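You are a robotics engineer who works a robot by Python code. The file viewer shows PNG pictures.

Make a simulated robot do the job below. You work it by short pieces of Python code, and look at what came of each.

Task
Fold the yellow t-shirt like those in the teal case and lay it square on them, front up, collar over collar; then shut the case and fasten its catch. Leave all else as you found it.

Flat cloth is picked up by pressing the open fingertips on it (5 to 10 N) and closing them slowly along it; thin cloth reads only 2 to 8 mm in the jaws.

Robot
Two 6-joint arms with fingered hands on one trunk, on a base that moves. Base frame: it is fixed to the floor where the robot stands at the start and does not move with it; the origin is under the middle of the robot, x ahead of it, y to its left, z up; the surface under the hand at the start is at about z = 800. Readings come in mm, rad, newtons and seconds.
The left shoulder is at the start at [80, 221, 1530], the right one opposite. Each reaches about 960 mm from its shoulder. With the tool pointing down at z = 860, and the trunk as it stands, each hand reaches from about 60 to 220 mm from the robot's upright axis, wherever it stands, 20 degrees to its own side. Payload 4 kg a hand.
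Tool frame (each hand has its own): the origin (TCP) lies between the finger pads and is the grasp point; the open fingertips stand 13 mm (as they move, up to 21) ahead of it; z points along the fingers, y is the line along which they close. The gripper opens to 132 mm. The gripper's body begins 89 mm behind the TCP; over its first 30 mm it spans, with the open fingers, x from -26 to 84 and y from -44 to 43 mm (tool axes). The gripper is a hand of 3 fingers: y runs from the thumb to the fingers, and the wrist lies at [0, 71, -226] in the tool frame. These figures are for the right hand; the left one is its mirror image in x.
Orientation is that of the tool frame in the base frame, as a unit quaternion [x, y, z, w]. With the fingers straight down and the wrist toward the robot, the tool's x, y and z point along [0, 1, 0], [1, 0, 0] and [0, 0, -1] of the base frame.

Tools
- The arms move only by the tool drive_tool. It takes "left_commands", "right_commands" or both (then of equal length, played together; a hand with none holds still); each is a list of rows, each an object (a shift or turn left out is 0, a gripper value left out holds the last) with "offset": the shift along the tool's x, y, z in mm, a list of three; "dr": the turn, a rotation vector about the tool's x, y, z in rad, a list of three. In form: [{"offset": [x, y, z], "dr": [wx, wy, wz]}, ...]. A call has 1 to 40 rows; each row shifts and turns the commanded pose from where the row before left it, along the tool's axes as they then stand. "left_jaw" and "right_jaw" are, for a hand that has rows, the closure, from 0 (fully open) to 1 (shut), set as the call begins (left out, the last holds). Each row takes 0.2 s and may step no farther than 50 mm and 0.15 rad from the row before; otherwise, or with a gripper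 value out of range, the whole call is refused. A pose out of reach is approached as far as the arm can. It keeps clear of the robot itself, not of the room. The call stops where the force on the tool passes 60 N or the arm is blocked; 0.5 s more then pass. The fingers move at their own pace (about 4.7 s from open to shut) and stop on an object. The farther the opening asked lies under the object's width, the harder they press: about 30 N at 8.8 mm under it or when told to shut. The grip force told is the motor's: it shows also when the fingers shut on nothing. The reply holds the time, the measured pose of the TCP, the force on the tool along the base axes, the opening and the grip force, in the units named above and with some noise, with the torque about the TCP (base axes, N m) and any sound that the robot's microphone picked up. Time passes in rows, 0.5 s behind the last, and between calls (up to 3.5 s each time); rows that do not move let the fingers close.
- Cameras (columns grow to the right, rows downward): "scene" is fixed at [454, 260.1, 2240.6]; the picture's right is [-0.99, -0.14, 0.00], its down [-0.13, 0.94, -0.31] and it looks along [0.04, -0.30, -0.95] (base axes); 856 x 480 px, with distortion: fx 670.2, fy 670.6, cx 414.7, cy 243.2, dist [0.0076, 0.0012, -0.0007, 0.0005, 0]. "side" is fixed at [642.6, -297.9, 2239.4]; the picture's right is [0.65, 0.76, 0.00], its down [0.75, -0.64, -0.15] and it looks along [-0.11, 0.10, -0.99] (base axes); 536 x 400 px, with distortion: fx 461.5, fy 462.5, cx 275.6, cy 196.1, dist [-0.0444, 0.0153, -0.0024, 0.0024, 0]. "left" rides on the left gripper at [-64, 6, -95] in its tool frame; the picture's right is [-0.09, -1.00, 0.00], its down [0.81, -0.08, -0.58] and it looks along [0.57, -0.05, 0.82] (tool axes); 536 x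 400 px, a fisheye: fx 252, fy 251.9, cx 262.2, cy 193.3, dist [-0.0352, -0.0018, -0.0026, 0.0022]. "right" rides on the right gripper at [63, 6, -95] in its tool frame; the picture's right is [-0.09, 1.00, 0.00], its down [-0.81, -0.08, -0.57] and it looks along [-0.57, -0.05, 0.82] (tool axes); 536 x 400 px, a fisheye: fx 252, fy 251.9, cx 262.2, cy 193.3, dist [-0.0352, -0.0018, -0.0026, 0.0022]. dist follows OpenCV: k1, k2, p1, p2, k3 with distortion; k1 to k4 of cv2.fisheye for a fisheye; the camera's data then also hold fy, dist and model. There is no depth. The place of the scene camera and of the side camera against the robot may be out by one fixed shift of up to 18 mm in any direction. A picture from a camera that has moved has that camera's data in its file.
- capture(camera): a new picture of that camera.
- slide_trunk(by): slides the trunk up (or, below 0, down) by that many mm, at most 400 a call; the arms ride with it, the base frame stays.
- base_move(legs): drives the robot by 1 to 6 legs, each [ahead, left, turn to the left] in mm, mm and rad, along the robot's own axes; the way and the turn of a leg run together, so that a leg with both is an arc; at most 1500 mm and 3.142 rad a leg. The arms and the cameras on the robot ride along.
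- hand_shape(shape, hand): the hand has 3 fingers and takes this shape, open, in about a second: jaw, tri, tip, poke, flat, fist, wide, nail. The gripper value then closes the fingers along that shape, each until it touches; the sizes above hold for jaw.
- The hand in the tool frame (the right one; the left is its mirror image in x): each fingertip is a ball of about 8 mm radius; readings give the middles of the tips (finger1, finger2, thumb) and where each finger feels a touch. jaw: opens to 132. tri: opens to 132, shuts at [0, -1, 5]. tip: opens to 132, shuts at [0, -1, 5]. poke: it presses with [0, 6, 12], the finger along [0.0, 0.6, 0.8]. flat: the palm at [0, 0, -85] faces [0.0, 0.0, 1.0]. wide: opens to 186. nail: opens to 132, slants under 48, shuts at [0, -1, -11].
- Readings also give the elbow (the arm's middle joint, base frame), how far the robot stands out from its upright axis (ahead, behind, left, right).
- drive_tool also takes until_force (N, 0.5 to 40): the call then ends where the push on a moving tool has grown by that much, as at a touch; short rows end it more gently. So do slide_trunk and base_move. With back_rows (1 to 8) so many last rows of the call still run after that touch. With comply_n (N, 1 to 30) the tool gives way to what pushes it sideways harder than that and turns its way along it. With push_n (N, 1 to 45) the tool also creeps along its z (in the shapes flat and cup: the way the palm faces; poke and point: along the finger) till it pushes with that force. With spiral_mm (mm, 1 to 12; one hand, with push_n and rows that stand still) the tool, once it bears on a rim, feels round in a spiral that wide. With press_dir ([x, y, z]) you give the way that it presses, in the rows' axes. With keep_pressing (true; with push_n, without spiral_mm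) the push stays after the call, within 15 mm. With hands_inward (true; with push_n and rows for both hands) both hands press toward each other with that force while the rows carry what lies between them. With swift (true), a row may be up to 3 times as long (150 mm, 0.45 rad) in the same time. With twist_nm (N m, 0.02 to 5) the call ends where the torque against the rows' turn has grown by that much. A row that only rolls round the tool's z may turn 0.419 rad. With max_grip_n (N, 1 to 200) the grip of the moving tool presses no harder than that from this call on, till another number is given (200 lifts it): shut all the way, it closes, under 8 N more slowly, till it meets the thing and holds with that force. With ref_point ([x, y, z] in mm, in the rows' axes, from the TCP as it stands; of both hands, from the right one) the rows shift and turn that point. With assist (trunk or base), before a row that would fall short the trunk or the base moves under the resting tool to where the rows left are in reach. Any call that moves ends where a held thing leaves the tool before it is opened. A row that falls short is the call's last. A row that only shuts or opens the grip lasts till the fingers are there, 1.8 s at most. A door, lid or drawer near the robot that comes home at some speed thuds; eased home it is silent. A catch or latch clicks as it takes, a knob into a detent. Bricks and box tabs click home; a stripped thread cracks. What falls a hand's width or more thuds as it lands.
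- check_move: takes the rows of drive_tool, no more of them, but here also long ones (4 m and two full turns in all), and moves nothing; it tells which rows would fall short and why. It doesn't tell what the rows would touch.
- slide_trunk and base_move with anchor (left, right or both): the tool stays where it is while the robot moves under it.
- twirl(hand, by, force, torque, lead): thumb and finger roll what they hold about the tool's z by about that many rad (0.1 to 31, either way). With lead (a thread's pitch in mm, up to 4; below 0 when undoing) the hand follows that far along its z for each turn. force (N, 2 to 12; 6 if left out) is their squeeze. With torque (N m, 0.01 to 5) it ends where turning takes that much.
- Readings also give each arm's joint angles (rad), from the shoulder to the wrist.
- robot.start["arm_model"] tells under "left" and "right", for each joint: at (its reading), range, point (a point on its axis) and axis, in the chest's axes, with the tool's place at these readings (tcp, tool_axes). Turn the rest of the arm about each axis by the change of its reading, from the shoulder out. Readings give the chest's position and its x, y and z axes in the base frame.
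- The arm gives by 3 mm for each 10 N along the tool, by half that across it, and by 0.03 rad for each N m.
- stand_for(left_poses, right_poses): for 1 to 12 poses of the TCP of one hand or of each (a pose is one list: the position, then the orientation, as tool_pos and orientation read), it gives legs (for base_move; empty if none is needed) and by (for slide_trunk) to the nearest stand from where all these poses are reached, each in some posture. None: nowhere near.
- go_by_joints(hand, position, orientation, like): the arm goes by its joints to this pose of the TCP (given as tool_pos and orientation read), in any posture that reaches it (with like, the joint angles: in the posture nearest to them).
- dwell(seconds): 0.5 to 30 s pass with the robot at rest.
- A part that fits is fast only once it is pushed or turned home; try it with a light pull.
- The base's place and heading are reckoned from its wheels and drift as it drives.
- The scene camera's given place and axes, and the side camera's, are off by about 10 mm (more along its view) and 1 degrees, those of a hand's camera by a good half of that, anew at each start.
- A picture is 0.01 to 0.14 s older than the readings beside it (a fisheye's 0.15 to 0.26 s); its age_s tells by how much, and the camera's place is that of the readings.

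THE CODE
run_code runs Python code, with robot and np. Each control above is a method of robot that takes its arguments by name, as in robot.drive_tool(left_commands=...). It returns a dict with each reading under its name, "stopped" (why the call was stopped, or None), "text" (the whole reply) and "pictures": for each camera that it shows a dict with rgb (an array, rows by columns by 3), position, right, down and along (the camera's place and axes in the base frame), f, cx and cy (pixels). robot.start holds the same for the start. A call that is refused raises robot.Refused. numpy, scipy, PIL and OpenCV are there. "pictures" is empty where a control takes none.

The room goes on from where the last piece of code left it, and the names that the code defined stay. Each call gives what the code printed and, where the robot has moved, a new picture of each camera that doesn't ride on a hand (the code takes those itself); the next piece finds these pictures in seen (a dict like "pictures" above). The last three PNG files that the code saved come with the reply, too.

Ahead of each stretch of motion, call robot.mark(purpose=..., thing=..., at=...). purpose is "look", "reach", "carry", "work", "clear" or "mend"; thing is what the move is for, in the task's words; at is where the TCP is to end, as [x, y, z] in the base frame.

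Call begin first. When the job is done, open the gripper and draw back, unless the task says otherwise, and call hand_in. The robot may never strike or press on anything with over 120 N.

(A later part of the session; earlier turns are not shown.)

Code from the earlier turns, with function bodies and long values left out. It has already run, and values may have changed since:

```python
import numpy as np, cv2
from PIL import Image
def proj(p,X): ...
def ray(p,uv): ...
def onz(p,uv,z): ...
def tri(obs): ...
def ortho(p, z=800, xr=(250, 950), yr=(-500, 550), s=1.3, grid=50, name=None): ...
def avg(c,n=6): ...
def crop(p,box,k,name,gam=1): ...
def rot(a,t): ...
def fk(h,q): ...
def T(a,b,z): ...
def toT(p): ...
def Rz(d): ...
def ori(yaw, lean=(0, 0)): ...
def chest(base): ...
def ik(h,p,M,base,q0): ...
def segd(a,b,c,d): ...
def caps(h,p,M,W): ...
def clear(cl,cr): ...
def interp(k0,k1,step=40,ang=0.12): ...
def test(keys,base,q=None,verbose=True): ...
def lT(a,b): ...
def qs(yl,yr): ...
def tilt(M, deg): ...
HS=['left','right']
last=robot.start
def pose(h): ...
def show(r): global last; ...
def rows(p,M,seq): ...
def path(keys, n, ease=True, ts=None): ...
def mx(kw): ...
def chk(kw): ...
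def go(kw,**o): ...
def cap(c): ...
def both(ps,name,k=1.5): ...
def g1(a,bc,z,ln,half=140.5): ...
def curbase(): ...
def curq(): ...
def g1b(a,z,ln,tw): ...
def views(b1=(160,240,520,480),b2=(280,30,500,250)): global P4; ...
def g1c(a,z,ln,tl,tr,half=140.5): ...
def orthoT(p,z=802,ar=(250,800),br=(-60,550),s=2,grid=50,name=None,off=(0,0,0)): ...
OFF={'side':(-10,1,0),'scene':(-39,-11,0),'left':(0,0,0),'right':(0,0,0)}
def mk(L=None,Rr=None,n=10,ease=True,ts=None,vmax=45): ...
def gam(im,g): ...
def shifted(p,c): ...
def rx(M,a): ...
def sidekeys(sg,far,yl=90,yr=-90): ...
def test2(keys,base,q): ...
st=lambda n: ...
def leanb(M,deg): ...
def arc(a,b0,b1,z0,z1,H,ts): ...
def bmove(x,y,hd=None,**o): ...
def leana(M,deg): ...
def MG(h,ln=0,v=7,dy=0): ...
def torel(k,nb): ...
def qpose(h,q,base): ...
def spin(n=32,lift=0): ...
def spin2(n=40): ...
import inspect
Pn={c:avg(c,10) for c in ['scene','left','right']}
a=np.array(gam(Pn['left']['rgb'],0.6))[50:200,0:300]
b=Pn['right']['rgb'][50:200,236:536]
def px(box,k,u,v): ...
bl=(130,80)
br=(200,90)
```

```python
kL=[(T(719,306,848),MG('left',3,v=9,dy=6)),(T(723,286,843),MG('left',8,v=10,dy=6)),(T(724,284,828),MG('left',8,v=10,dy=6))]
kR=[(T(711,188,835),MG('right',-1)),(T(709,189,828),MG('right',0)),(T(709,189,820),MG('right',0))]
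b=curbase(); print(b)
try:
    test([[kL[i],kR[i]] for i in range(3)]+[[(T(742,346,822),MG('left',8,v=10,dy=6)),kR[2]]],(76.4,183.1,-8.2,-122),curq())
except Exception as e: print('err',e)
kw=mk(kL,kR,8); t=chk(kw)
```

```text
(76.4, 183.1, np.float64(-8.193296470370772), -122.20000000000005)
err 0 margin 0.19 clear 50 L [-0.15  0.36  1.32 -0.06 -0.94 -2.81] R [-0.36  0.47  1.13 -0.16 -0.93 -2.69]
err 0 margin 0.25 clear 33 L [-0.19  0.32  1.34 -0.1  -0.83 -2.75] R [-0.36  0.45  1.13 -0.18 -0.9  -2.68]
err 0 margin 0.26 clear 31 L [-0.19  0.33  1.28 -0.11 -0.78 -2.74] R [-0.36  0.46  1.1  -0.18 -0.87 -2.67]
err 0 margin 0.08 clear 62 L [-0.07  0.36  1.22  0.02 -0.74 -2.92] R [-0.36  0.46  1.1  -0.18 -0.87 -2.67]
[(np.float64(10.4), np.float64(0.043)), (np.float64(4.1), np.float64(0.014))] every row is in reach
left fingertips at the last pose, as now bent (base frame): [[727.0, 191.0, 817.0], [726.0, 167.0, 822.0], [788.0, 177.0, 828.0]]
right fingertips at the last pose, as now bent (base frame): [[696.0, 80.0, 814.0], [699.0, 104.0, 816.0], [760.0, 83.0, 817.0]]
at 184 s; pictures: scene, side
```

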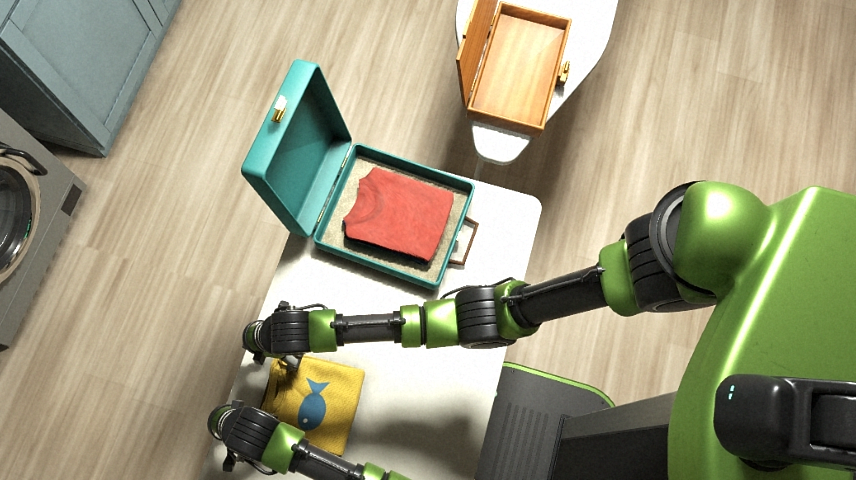

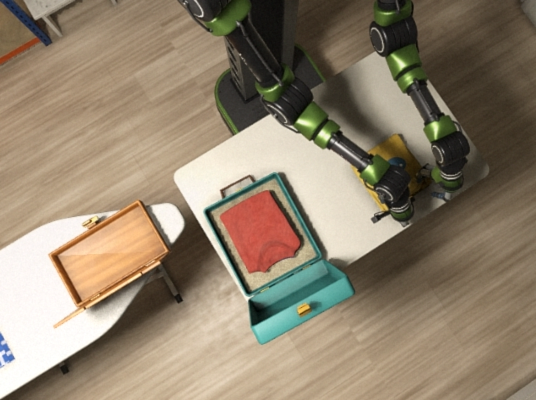

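```python
robot.mark(purpose='mend',thing='yellow t-shirt',at=[float(x) for x in T(742,346,823)])
go(kw)
go({'right_commands':st(4)},push_n=7,keep_pressing=True)
go({'left_commands':st(3)},push_n=3)
pL,ML=pose('left'); z=pL[2]
kw=mk([(T(743,348,z),MG('left',8,v=10,dy=8))],None,10,ease=False)
go(kw,push_n=3)
Pn={c:avg(c,4) for c in ['scene','left','right']}
both(Pn,'a.png')
crop(Pn['left'],(130,80,330,330),4,'b.png',0.55)
orthoT(Pn['scene'],815,(450,780),(120,400),3,50,name='c.png',off=OFF['scene'])
```

```text
t 186.0 stopped: None base [76.4, 183.1, -0.143] chest z 1407.9
  left [755.7, 178.8, 829.2] T [722.9 283.6 829.2] F [-1.1, 1.3, 3.5] open 46.1 grip 0.0 q [-0.19  0.34  1.28 -0.1  -0.78 -2.75]
  right [728.1, 87.3, 822.3] T [708.5 189.1 822.3] F [0.0, -0.3, 3.4] open 44.3 grip 0.0 q [-0.36  0.47  1.09 -0.18 -0.87 -2.67]
   ["left joints allow a turn about the tool's z of: [0.175, -2.443]", "right joints allow a turn about the tool's z of: [1.396, -0.175]"]
t 187.0 stopped: None base [76.4, 183.1, -0.143] chest z 1407.9
  left [755.7, 178.8, 829.5] T [722.9 283.6 829.5] F [-0.9, 1.5, 4.2] open 45.5 grip 0.1 q [-0.19  0.34  1.27 -0.1  -0.78 -2.75]
  right [728.6, 87.4, 821.3] T [709.  189.3 821.3] F [-0.7, -0.8, 6.3] open 44.9 grip 0.0 q [-0.36  0.48  1.07 -0.18 -0.87 -2.67]
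   ['left_mean force: [-0.9, 1.48, 4.14]', 'right_mean force: [-0.64, -0.48, 5.18]', 'right_still pressing with: 7', "right joints allow a turn about the tool's z of: [1.396, -0.175]"]
t 187.9 stopped: None base [76.4, 183.1, -0.143] chest z 1407.8
  left [755.8, 178.7, 830.0] T [723.1 283.5 830. ] F [-0.8, 1.1, 2.8] open 45.8 grip 0.1 q [-0.19  0.34  1.28 -0.1  -0.78 -2.75]
  right [728.8, 87.4, 821.2] T [709.2 189.3 821.2] F [-1.4, -0.8, 6.1] open 44.9 grip 0.0 q [-0.36  0.48  1.07 -0.18 -0.87 -2.67]
   ['left_mean force: [-0.72, 1.3, 3.25]', 'right_mean force: [-0.9, -0.59, 6.21]', 'right_still pressing with: 7', "left joints allow a turn about the tool's z of: [0.175, -2.443]"]
t 190.6 stopped: None base [76.4, 183.2, -0.143] chest z 1407.8
  left [785.1, 238.2, 826.0] T [743.7 346.5 826. ] F [-1.5, -1.5, 3.5] open 45.2 grip 0.1 q [-0.07  0.37  1.22 -0.01 -0.75 -2.86]
  right [728.9, 87.9, 821.1] T [709.2 189.8 821.1] F [0.2, 0.1, 6.3] open 45.0 grip 0.1 q [-0.36  0.48  1.07 -0.18 -0.87 -2.67]
   ['right_still pressing with: 7', "left joints allow a turn about the tool's z of: [0.0, -2.094]"]
at 191 s; pictures: scene, side, a.png, b.png, c.png
```

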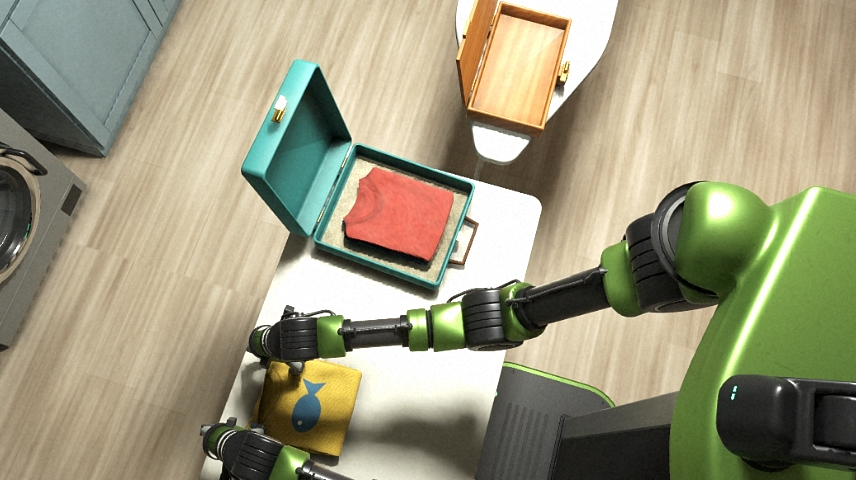

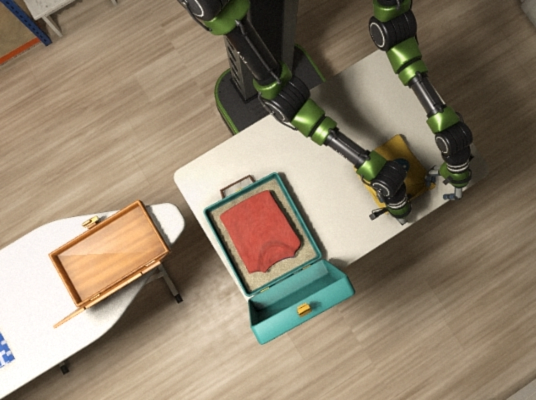

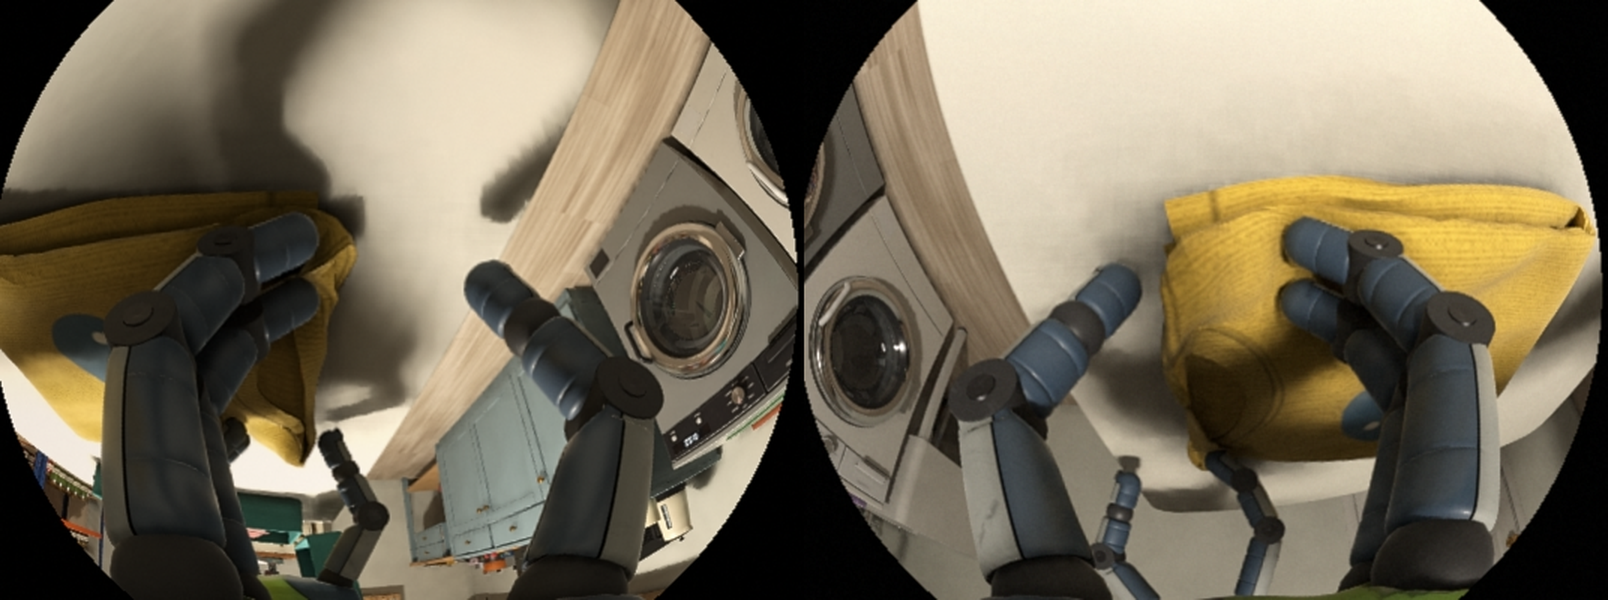

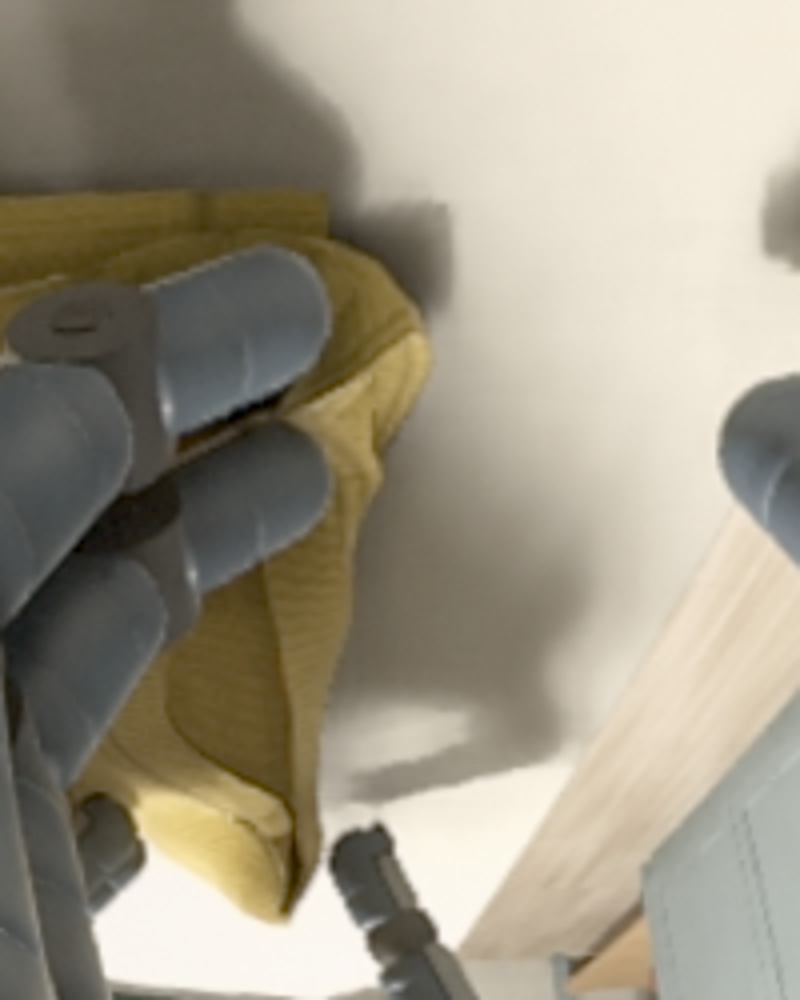

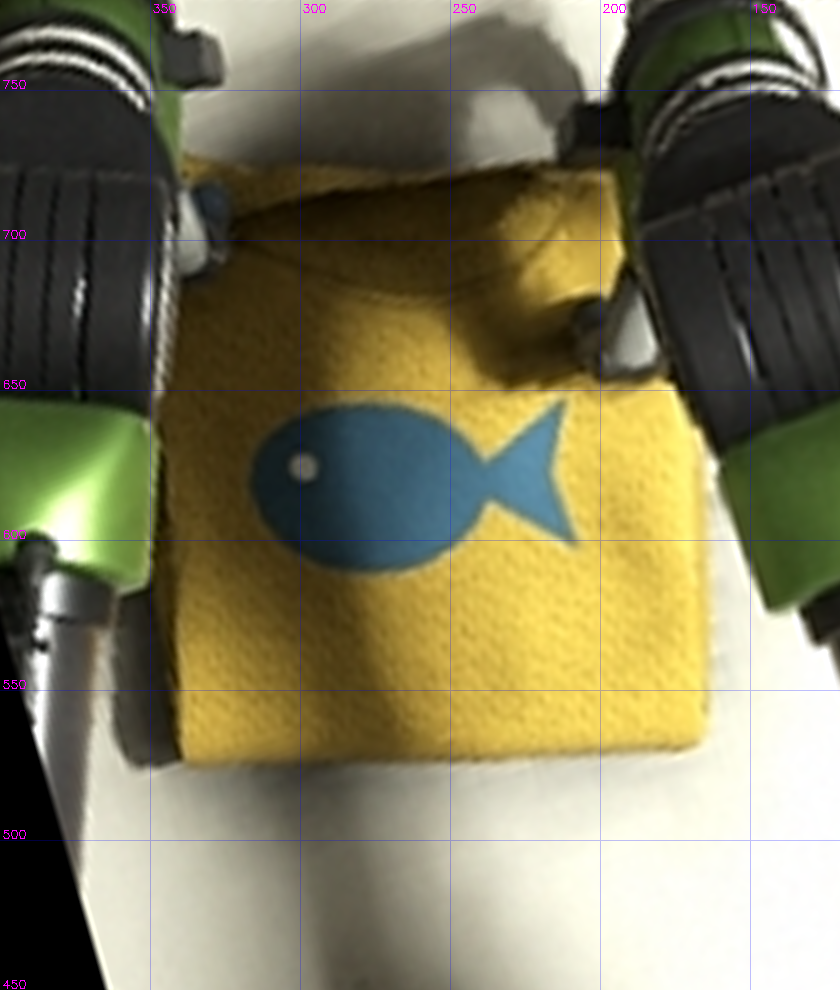

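```python
kL=[(T(744,349,843),MG('left',7,v=10,dy=8)),(T(728,334,854),MG('left',3,v=8,dy=7)),(T(714,320,850),MG('left',0,v=7,dy=6))]
kw=mk(kL,None,8); t=chk(kw)
if 'every row' in t:
    robot.mark(purpose='reach',thing='yellow t-shirt',at=[float(x) for x in T(712,318,820)])
    go(kw)
    Pn={c:avg(c,6) for c in ['scene','left','right']}
    both(Pn,'a.png')
    crop(Pn['left'],(130,80,330,330),4,'b.png',0.55)
    orthoT(Pn['left'],815,(450,780),(120,400),3,50,name='c.png')
```

```text
[(np.float64(11.6), np.float64(0.032))] every row is in reach
left fingertips at the last pose, as now bent (base frame): [[721.0, 230.0, 843.0], [721.0, 206.0, 845.0], [784.0, 216.0, 844.0]]
t 192.8 stopped: None base [76.4, 183.1, -0.143] chest z 1407.8
  left [751.7, 217.1, 848.8] T [713.6 320.9 848.8] F [-0.1, 0.6, -0.4] open 45.4 grip 0.1 q [-0.14  0.38  1.31 -0.08 -1.   -2.84]
  right [728.8, 87.8, 821.3] T [709.1 189.7 821.3] F [-0.5, -0.9, 6.8] open 44.5 grip 0.0 q [-0.36  0.48  1.08 -0.18 -0.87 -2.67]
   ['right_still pressing with: 7', "left joints allow a turn about the tool's z of: [0.0, -2.094]"]
at 193 s; pictures: scene, side, a.png, b.png, c.png
```

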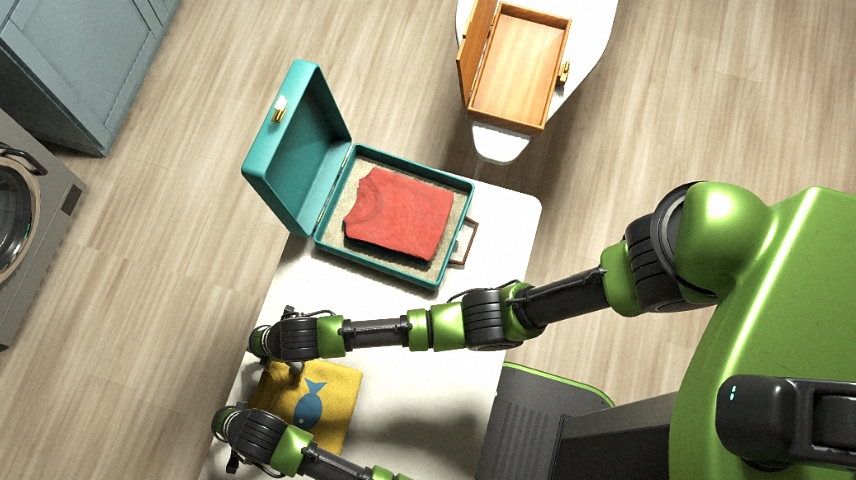

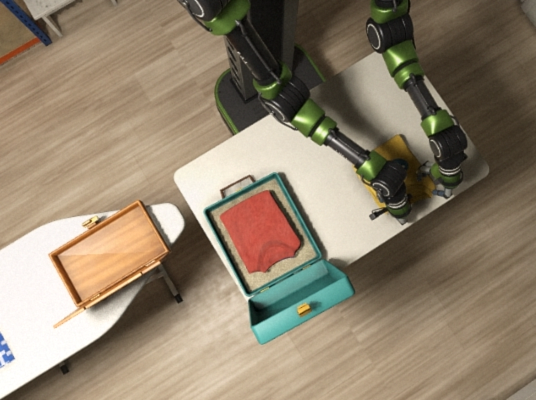

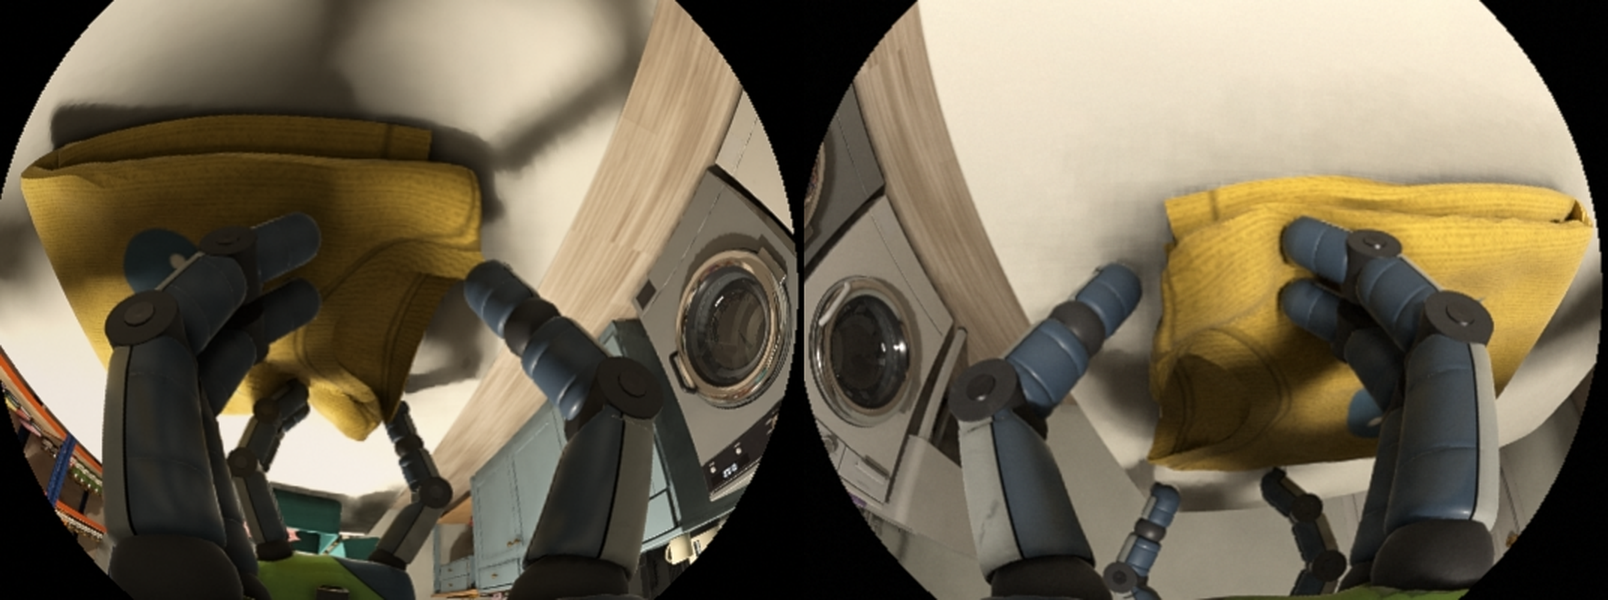

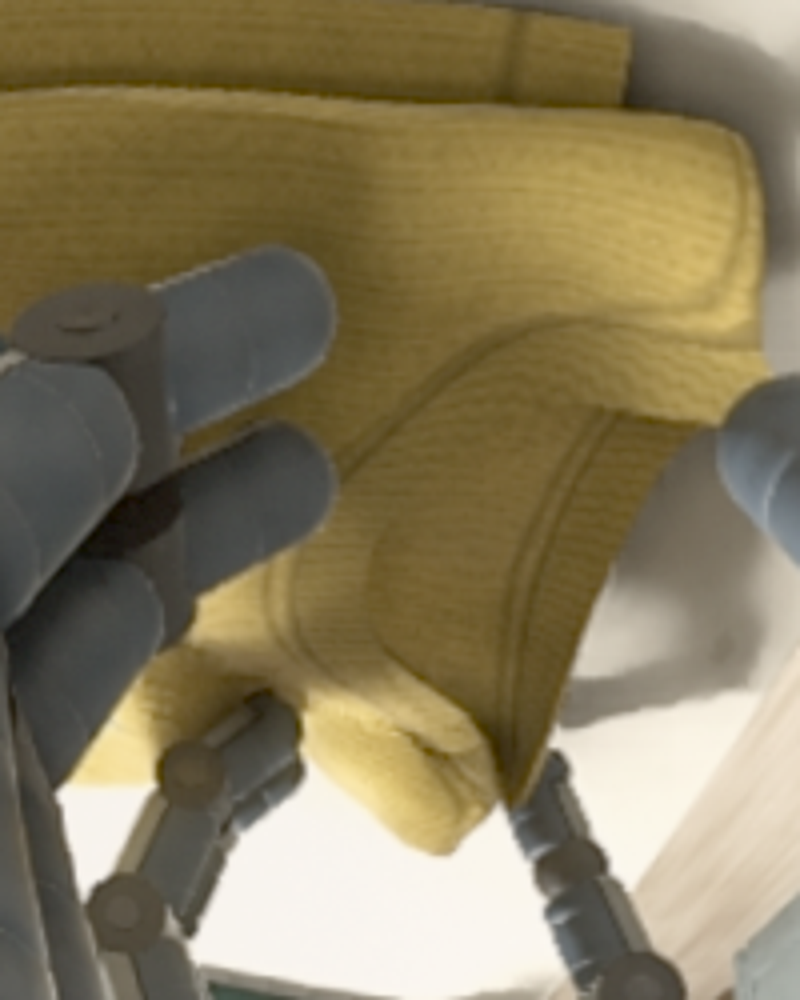

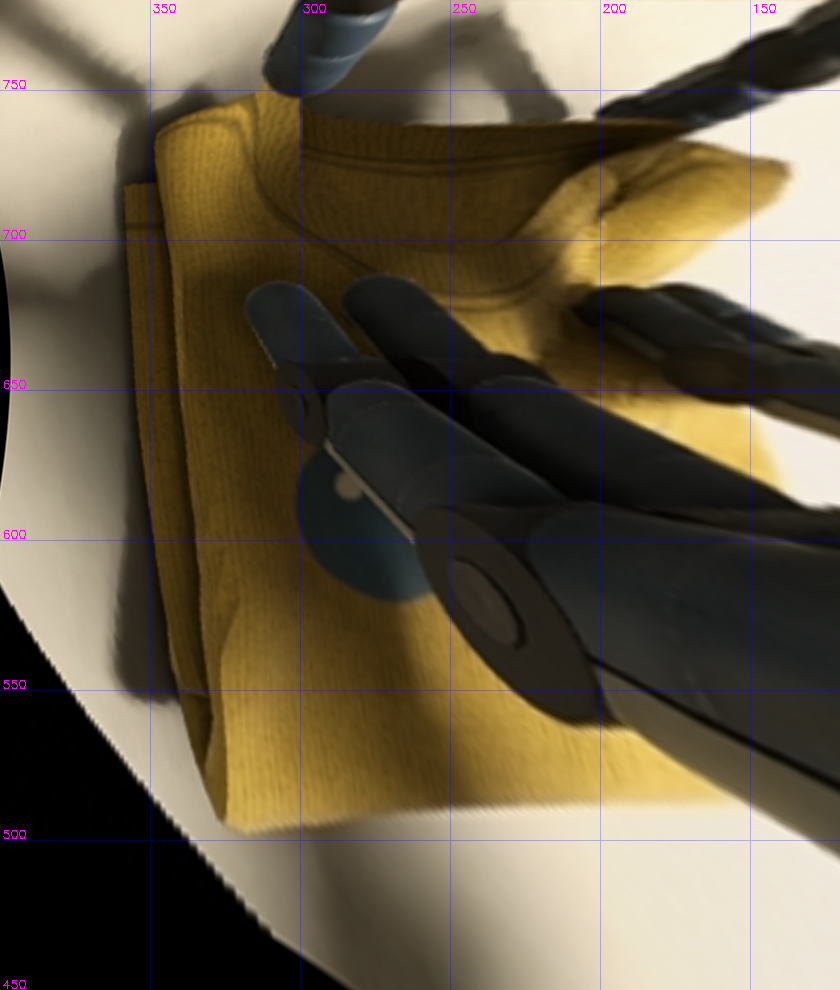

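```python
kL=[(T(715,324,838),MG('left',0,v=7,dy=6)),(T(715,325,821),MG('left',0,v=7,dy=6))]
kw=mk(kL,None,5); t=chk(kw)
robot.mark(purpose='reach',thing='yellow t-shirt',at=[float(x) for x in T(715,325,820)])
go(kw,left_jaw=0.55)
go({'left_commands':st(3)},push_n=7,keep_pressing=True)
Pn={c:avg(c,3) for c in ['left','right']}
both(Pn,'a.png')
orthoT(Pn['left'],808,(550,780),(220,400),4,50,name='b.png')
```

```text
[(np.float64(8.2), np.float64(0.005))] every row is in reach
left fingertips at the last pose, as now bent (base frame): [[724.0, 234.0, 815.0], [724.0, 210.0, 818.0], [786.0, 220.0, 816.0]]
t 194.5 stopped: None base [76.4, 183.1, -0.143] chest z 1407.9
  left [754.1, 221.1, 822.2] T [715.4 325.2 822.2] F [-0.5, 0.0, 4.3] open 59.5 grip 0.0 q [-0.12  0.39  1.22 -0.07 -0.91 -2.84]
  right [728.6, 87.8, 821.1] T [708.9 189.7 821.1] F [0.1, -0.5, 6.2] open 44.9 grip 0.0 q [-0.36  0.48  1.08 -0.18 -0.87 -2.67]
   ['right_still pressing with: 7', "left joints allow a turn about the tool's z of: [0.0, -1.745]"]
t 195.8 stopped: None base [76.4, 183.1, -0.143] chest z 1407.8
  left [753.9, 221.0, 821.2] T [715.2 325.1 821.2] F [-0.8, 0.0, 6.5] open 59.5 grip 0.1 q [-0.12  0.39  1.21 -0.07 -0.91 -2.84]
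  right [728.6, 87.8, 821.2] T [708.9 189.7 821.2] F [-0.3, -0.4, 6.5] open 45.0 grip 0.0 q [-0.36  0.48  1.07 -0.18 -0.87 -2.67]
   ['left_mean force: [-0.65, 0.2, 5.67]', 'left_still pressing with: 7', 'right_mean force: [-0.07, -0.55, 6.32]', 'right_still pressing with: 7', "left joints allow a turn about the tool's z of: [0.0, -1.745]"]
at 196 s; pictures: scene, side, a.png, b.png
```

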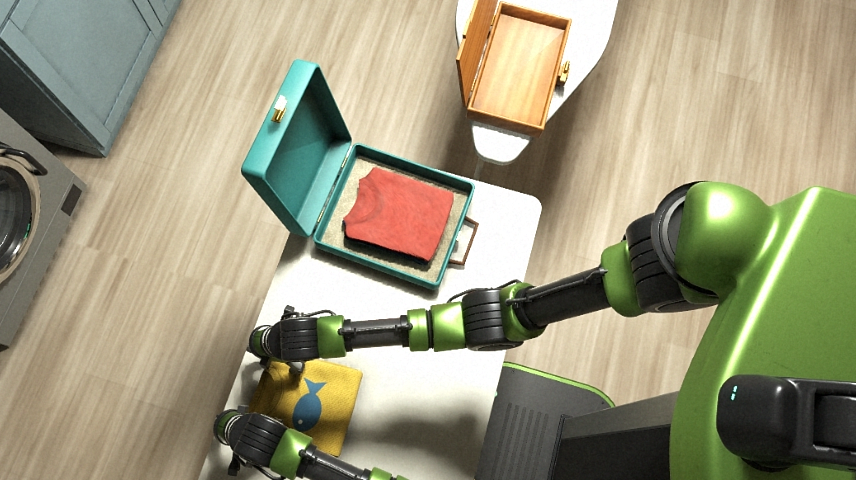

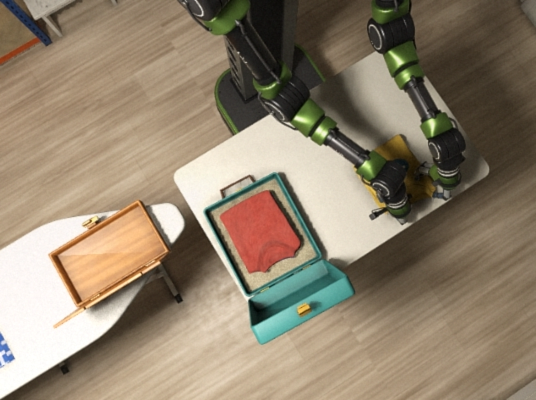

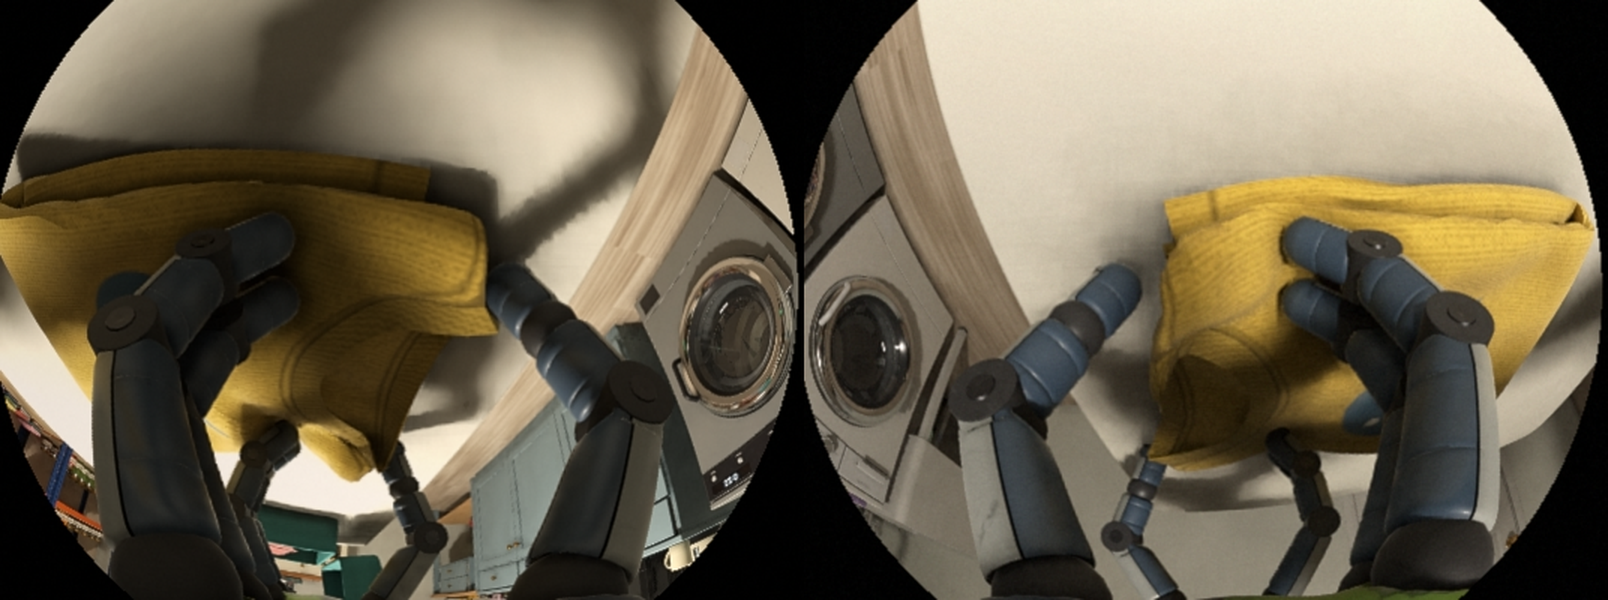

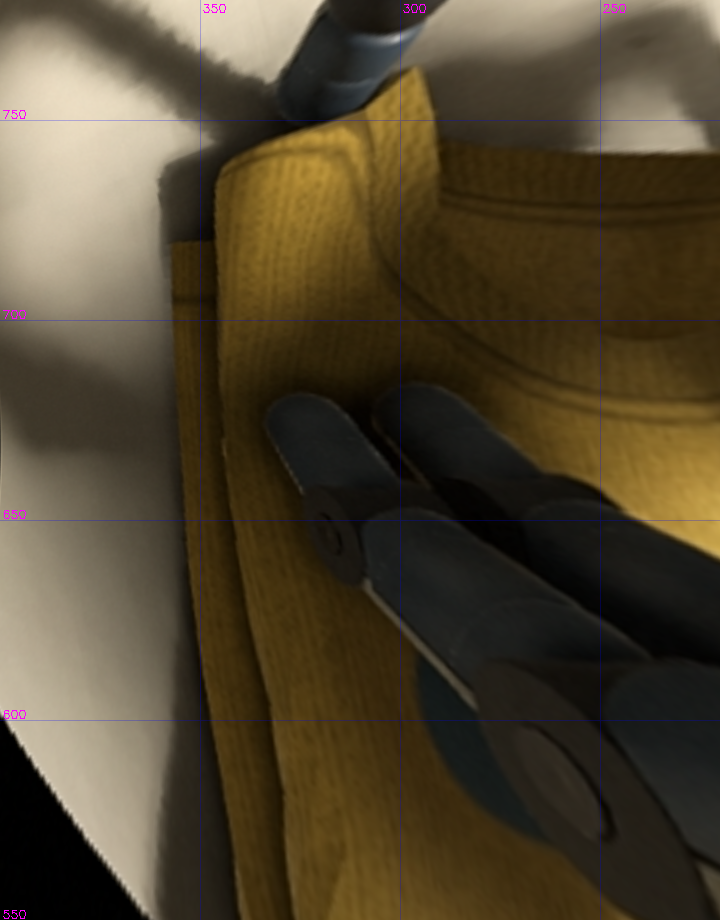

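```python
Fc={}
for h in HS:
    p,M=pose(h); w=last[h+'_opening']; Fc[h]=p+M@np.array([0,w/2+8,5.7]); print(h,np.round(toT(Fc[h]),1))
DY={'left':6,'right':0}
def pinchpose(h,w,ln):
    M=MG(h,ln,dy=DY[h]); return (Fc[h]-M@np.array([0,w/2+8,5.7]),M)
def lnw(w): return -min(14,np.degrees(np.arcsin(7.0/(w+16))))
W0={h:last[h+'_opening'] for h in HS}
robot.mark(purpose='work',thing='yellow t-shirt',at=[float(x) for x in T(690,257,820)])
kw=mk([pinchpose('left',W0['left'],lnw(W0['left']))],[pinchpose('right',W0['right'],lnw(W0['right']))],3,ease=False)
go(kw,push_n=7)
for h in HS:
    p,M=pose(h); ft=np.array(last[h+'_fingertips']); print(h,np.round([toT(p+M@f) for f in ft],1).tolist())
    Fc[h]=p+M@np.array([0,W0[h]/2+8,5.7])
kw={}
for h in HS:
    ks=[]
    for i in range(1,11):
        w=max(5,W0[h]-5.6*i); ks.append(pinchpose(h,w,lnw(w)))
    kw[h+'_commands']=rows(*pose(h),ks)+st(3)
go(kw,left_jaw=1,right_jaw=1,push_n=7,max_grip_n=16)
Pn={c:avg(c,4) for c in ['left','right']}
both(Pn,'a.png')
crop(Pn['left'],(170,90,370,330),4,'b.png',0.55)
crop(Pn['right'],(160,90,360,330),4,'c.png',0.8)
```

```text
left [677.6 320.5 816.3]
right [678.4 190.3 815.7]
t 197.0 stopped: None base [76.4, 183.1, -0.143] chest z 1407.8
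  left [754.5, 221.1, 818.9] T [715.8 325.3 818.9] F [-0.5, -0.9, 4.5] open 59.0 grip 0.0 q [-0.12  0.45  1.13 -0.05 -0.97 -2.85]
  right [729.8, 87.4, 818.5] T [710.2 189.4 818.5] F [1.0, -0.4, 5.7] open 44.9 grip 0.0 q [-0.35  0.56  0.95 -0.13 -0.92 -2.7 ]
   ['right_touch: [-, -, [5.6, -34.2, 13.9]]', "left joints allow a turn about the tool's z of: [0.0, -1.396]", "right joints allow a turn about the tool's z of: [1.047, -0.175]"]
left [[676.3, 333.0, 816.3], [678.9, 308.4, 817.2], [753.7, 328.0, 811.7]]
right [[679.2, 179.1, 815.9], [679.3, 202.1, 818.3], [740.4, 190.3, 811.6]]
t 200.3 stopped: None base [76.3, 183.1, -0.143] chest z 1407.8
  left [727.7, 220.7, 818.9] T [689.3 321.1 818.9] F [-1.1, 0.0, 7.6] open 8.2 grip 15.8 q [-0.13  0.48  1.09 -0.04 -1.12 -2.85]
  right [710.5, 90.2, 819.0] T [690.7 189.5 819. ] F [-0.3, 0.1, 7.0] open 2.0 grip 16.2 q [-0.34  0.6   0.89 -0.06 -1.02 -2.74]
   ['left_mean force: [0.25, 0.05, 6.95]', 'right_mean force: [-0.18, -0.18, 6.96]', "left joints allow a turn about the tool's z of: [0.0, -1.222]", "right joints allow a turn about the tool's z of: [0.873, -0.175]"]
at 200 s; pictures: scene, side, a.png, b.png, c.png
```

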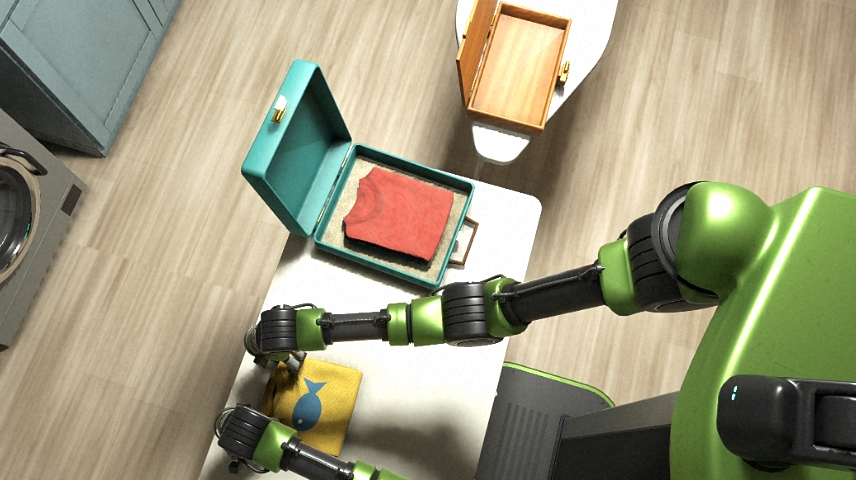

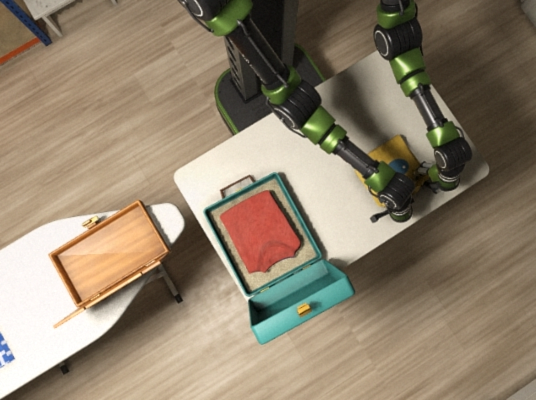

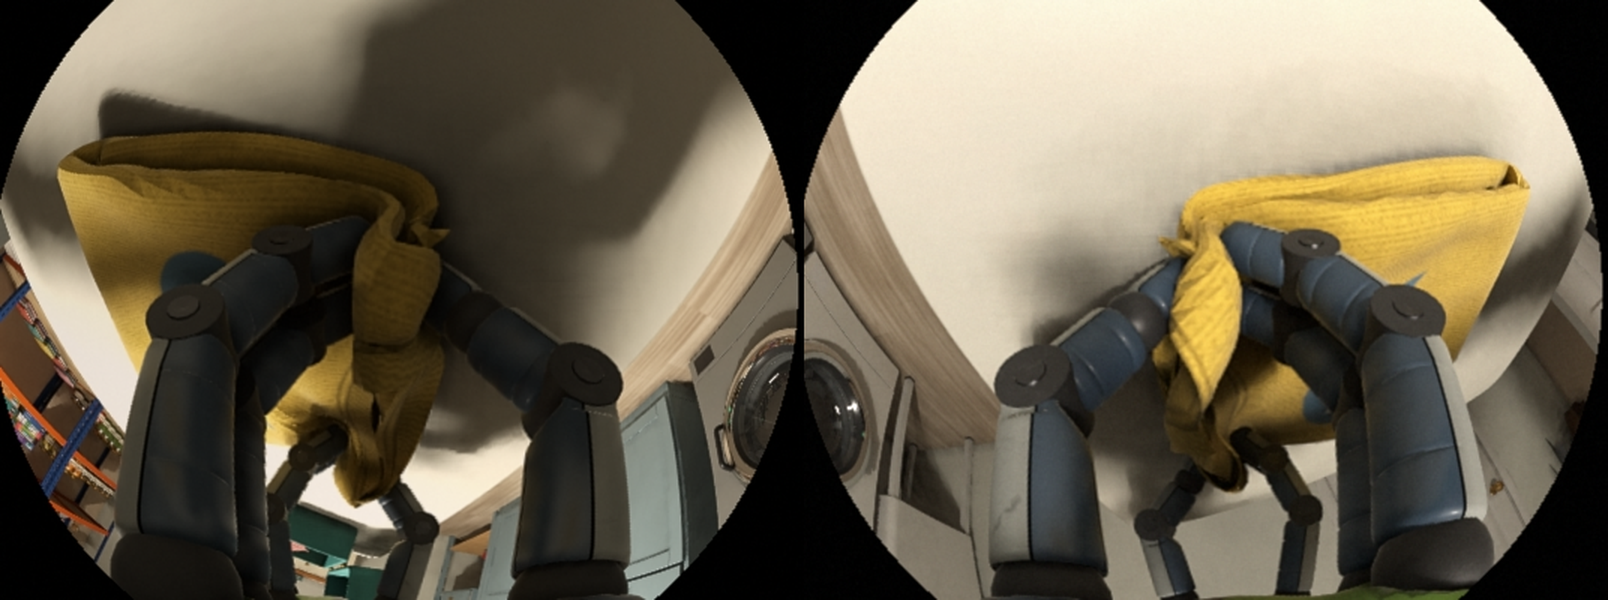

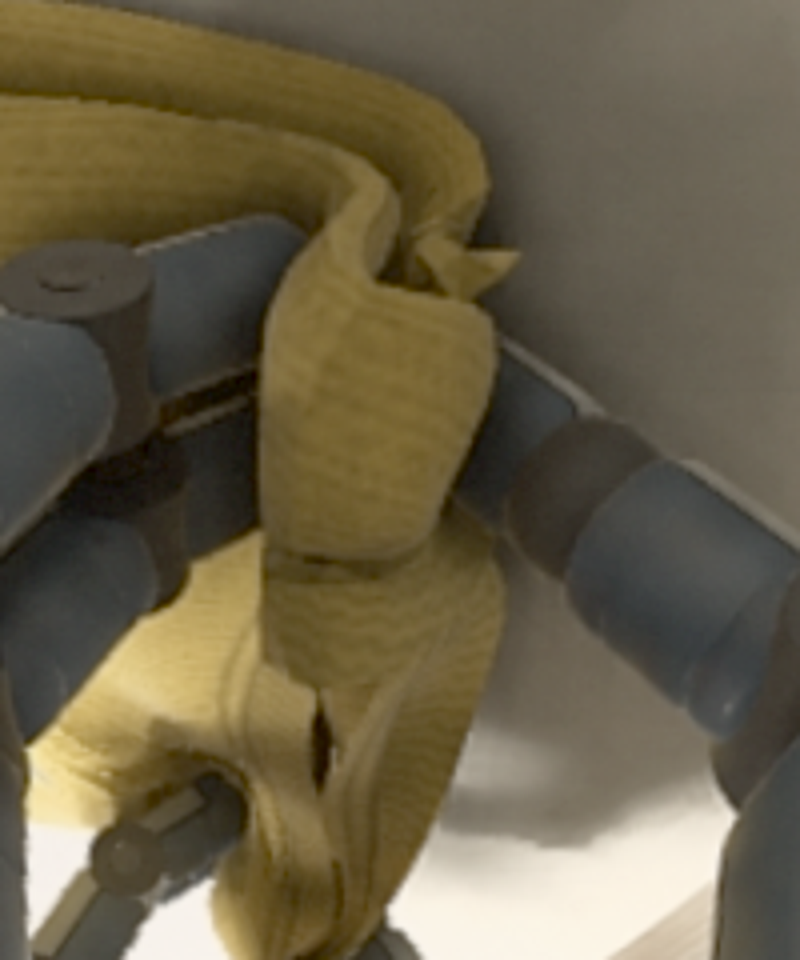

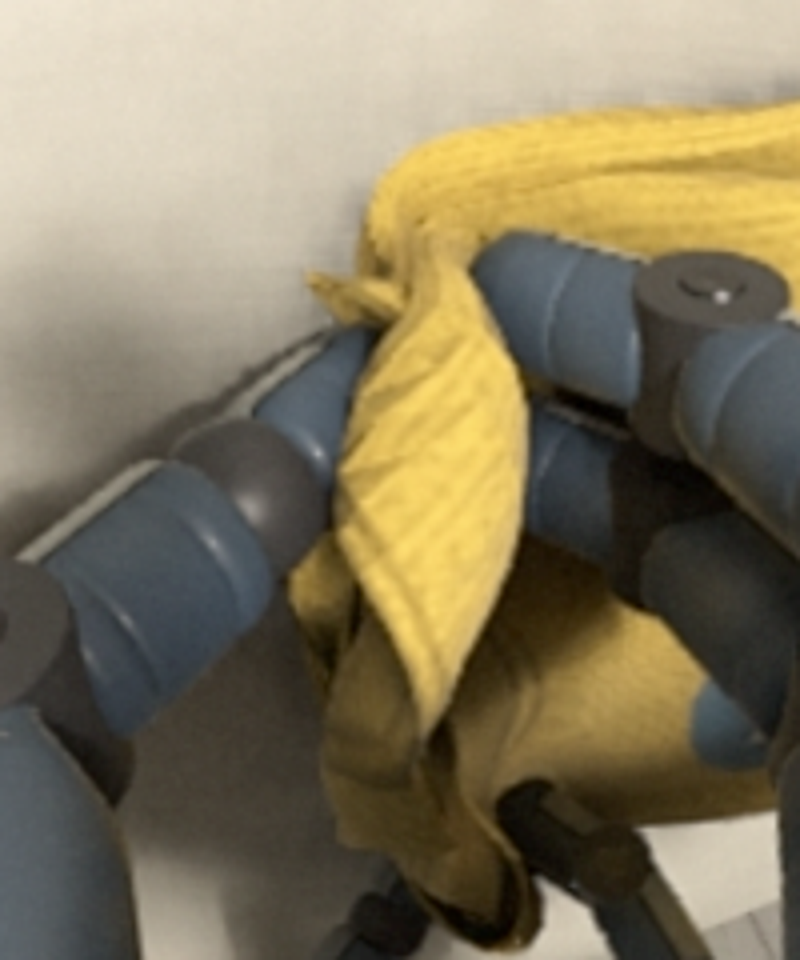

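```python
HB=65.8
def pairpose(a,b,z,ln,dyaw=0,hb=HB):
    c,s=np.cos(np.radians(dyaw)),np.sin(np.radians(dyaw))
    out=[]
    for h,sg in (('left',1),('right',-1)):
        out.append((T(a-sg*hb*s-sg*0.7,b+sg*hb*c,z),Rz(dyaw)@MG(h,ln,dy=DY[h])))
    return out
print(np.round(Rz(90),2))
lift=[pairpose(683,255,870,-14),pairpose(645,235,960,-10),pairpose(595,195,1045,-4)]
bp=T(-35,-185,0)
for dz in (-122,-60,0):
    print('trunk',dz)
    test(lift,(76.4,183.1,-8.2,dz),curq())
    test([pairpose(510,-195,1045,-4,-3.5),pairpose(500,-195,1005,-6,-3.5),pairpose(570,-197,945,-14,-3.5),pairpose(612,-198,862,-20,-3.5),pairpose(660,-198,862,0,-3.5)],(bp[0],bp[1],-11.6,dz),curq())
Pq={c:avg(c,3) for c in ['side','scene']}
orthoT(Pq['side'],0,(-400,800),(-900,300),1,100,name='a.png',off=OFF['side'])
orthoT(Pq['scene'],0,(-400,800),(-900,300),1,100,name='b.png',off=OFF['scene'])
orthoT(Pq['side'],800,(-400,800),(-900,300),1,100,name='c.png',off=OFF['side'])
```

```text
[[ 0. -1.  0.]
 [ 1.  0.  0.]
 [ 0.  0.  1.]]
trunk -122
err 0 margin 0.15 clear 55 L [-0.13  0.45  1.29 -0.03 -1.29 -2.85] R [-0.34  0.54  1.14 -0.06 -1.22 -2.74]
err 0 margin 0.17 clear 55 L [-0.19  0.36  1.69 -0.07 -1.53 -2.82] R [-0.34  0.42  1.6  -0.08 -1.49 -2.76]
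err 0 margin 0.18 clear 55 L [-0.31  0.33  2.02 -0.16 -1.73 -2.75] R [-0.31  0.33  2.01 -0.09 -1.7  -2.83]
err 0 margin 0.21 clear 55 L [-0.27  0.31  2.04 -0.13 -1.73 -2.79] R [-0.35  0.34  1.99 -0.12 -1.7  -2.79]
err 0 margin 0.23 clear 55 L [-0.27  0.25  2.   -0.12 -1.67 -2.77] R [-0.35  0.28  1.95 -0.11 -1.63 -2.78]
err 0 margin 0.20 clear 55 L [-0.21  0.43  1.55 -0.07 -1.53 -2.79] R [-0.29  0.46  1.5  -0.04 -1.49 -2.8 ]
err 0 margin 0.18 clear 55 L [-0.19  0.59  1.04 -0.04 -1.28 -2.8 ] R [-0.26  0.63  0.96  0.   -1.23 -2.82]
err 0 margin 0.20 clear 55 L [-0.19  0.48  1.19 -0.12 -0.98 -2.77] R [-0.28  0.52  1.11 -0.11 -0.94 -2.78]
trunk -60
err 0 margin 0.15 clear 55 L [-0.13  0.46  1.1  -0.04 -1.11 -2.85] R [-0.34  0.56  0.92 -0.07 -1.02 -2.72]
err 0 margin 0.18 clear 55 L [-0.19  0.32  1.57 -0.07 -1.37 -2.81] R [-0.34  0.38  1.48 -0.08 -1.33 -2.75]
err 0 margin 0.19 clear 55 L [-0.31  0.24  1.94 -0.16 -1.56 -2.73] R [-0.31  0.24  1.93 -0.09 -1.53 -2.81]
err 0 margin 0.23 clear 55 L [-0.27  0.22  1.96 -0.13 -1.56 -2.76] R [-0.35  0.25  1.91 -0.12 -1.53 -2.77]
err 0 margin 0.24 clear 55 L [-0.27  0.17  1.9  -0.12 -1.49 -2.75] R [-0.35  0.2   1.85 -0.11 -1.46 -2.76]
err 0 margin 0.21 clear 55 L [-0.21  0.39  1.42 -0.07 -1.36 -2.78] R [-0.29  0.42  1.37 -0.04 -1.33 -2.79]
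err 0 margin 0.18 clear 55 L [-0.19  0.63  0.78 -0.04 -1.07 -2.79] R [-0.26  0.69  0.68  0.   -1.   -2.82]
err 0 margin 0.21 clear 55 L [-0.19  0.5   0.97 -0.14 -0.79 -2.74] R [-0.28  0.56  0.88 -0.13 -0.74 -2.75]
trunk 0
err 0 margin 0.16 clear 55 L [-0.13  0.51  0.84 -0.04 -0.9  -2.84] R [-0.34  0.67  0.56 -0.09 -0.76 -2.7 ]
err 0 margin 0.19 clear 55 L [-0.19  0.3   1.42 -0.07 -1.2  -2.79] R [-0.34  0.36  1.32 -0.09 -1.16 -2.74]
err 0 margin 0.21 clear 55 L [-0.31  0.17  1.83 -0.16 -1.4  -2.7 ] R [-0.31  0.17  1.83 -0.09 -1.37 -2.8 ]
err 0 margin 0.25 clear 55 L [-0.27  0.16  1.85 -0.13 -1.4  -2.74] R [-0.35  0.19  1.81 -0.12 -1.37 -2.75]
err 0 margin 0.26 clear 55 L [-0.27  0.13  1.78 -0.13 -1.33 -2.73] R [-0.35  0.16  1.73 -0.11 -1.3  -2.74]
err 0 margin 0.22 clear 55 L [-0.21  0.38  1.26 -0.07 -1.19 -2.76] R [-0.29  0.42  1.2  -0.04 -1.15 -2.79]
err 16 margin -0.00 clear 55 L [-0.19  0.96  0.03 -0.07 -0.56 -2.75] R [-0.26  0.79  0.33  0.   -0.75 -2.82]
err 745 margin -5.05 clear 16 L [-0.19  6.88  0.62 -0.19  5.74 -2.67] R [-0.25  5.83  1.9  -2.6   0.16 -0.27]
at 200 s; pictures: a.png, b.png, c.png
```

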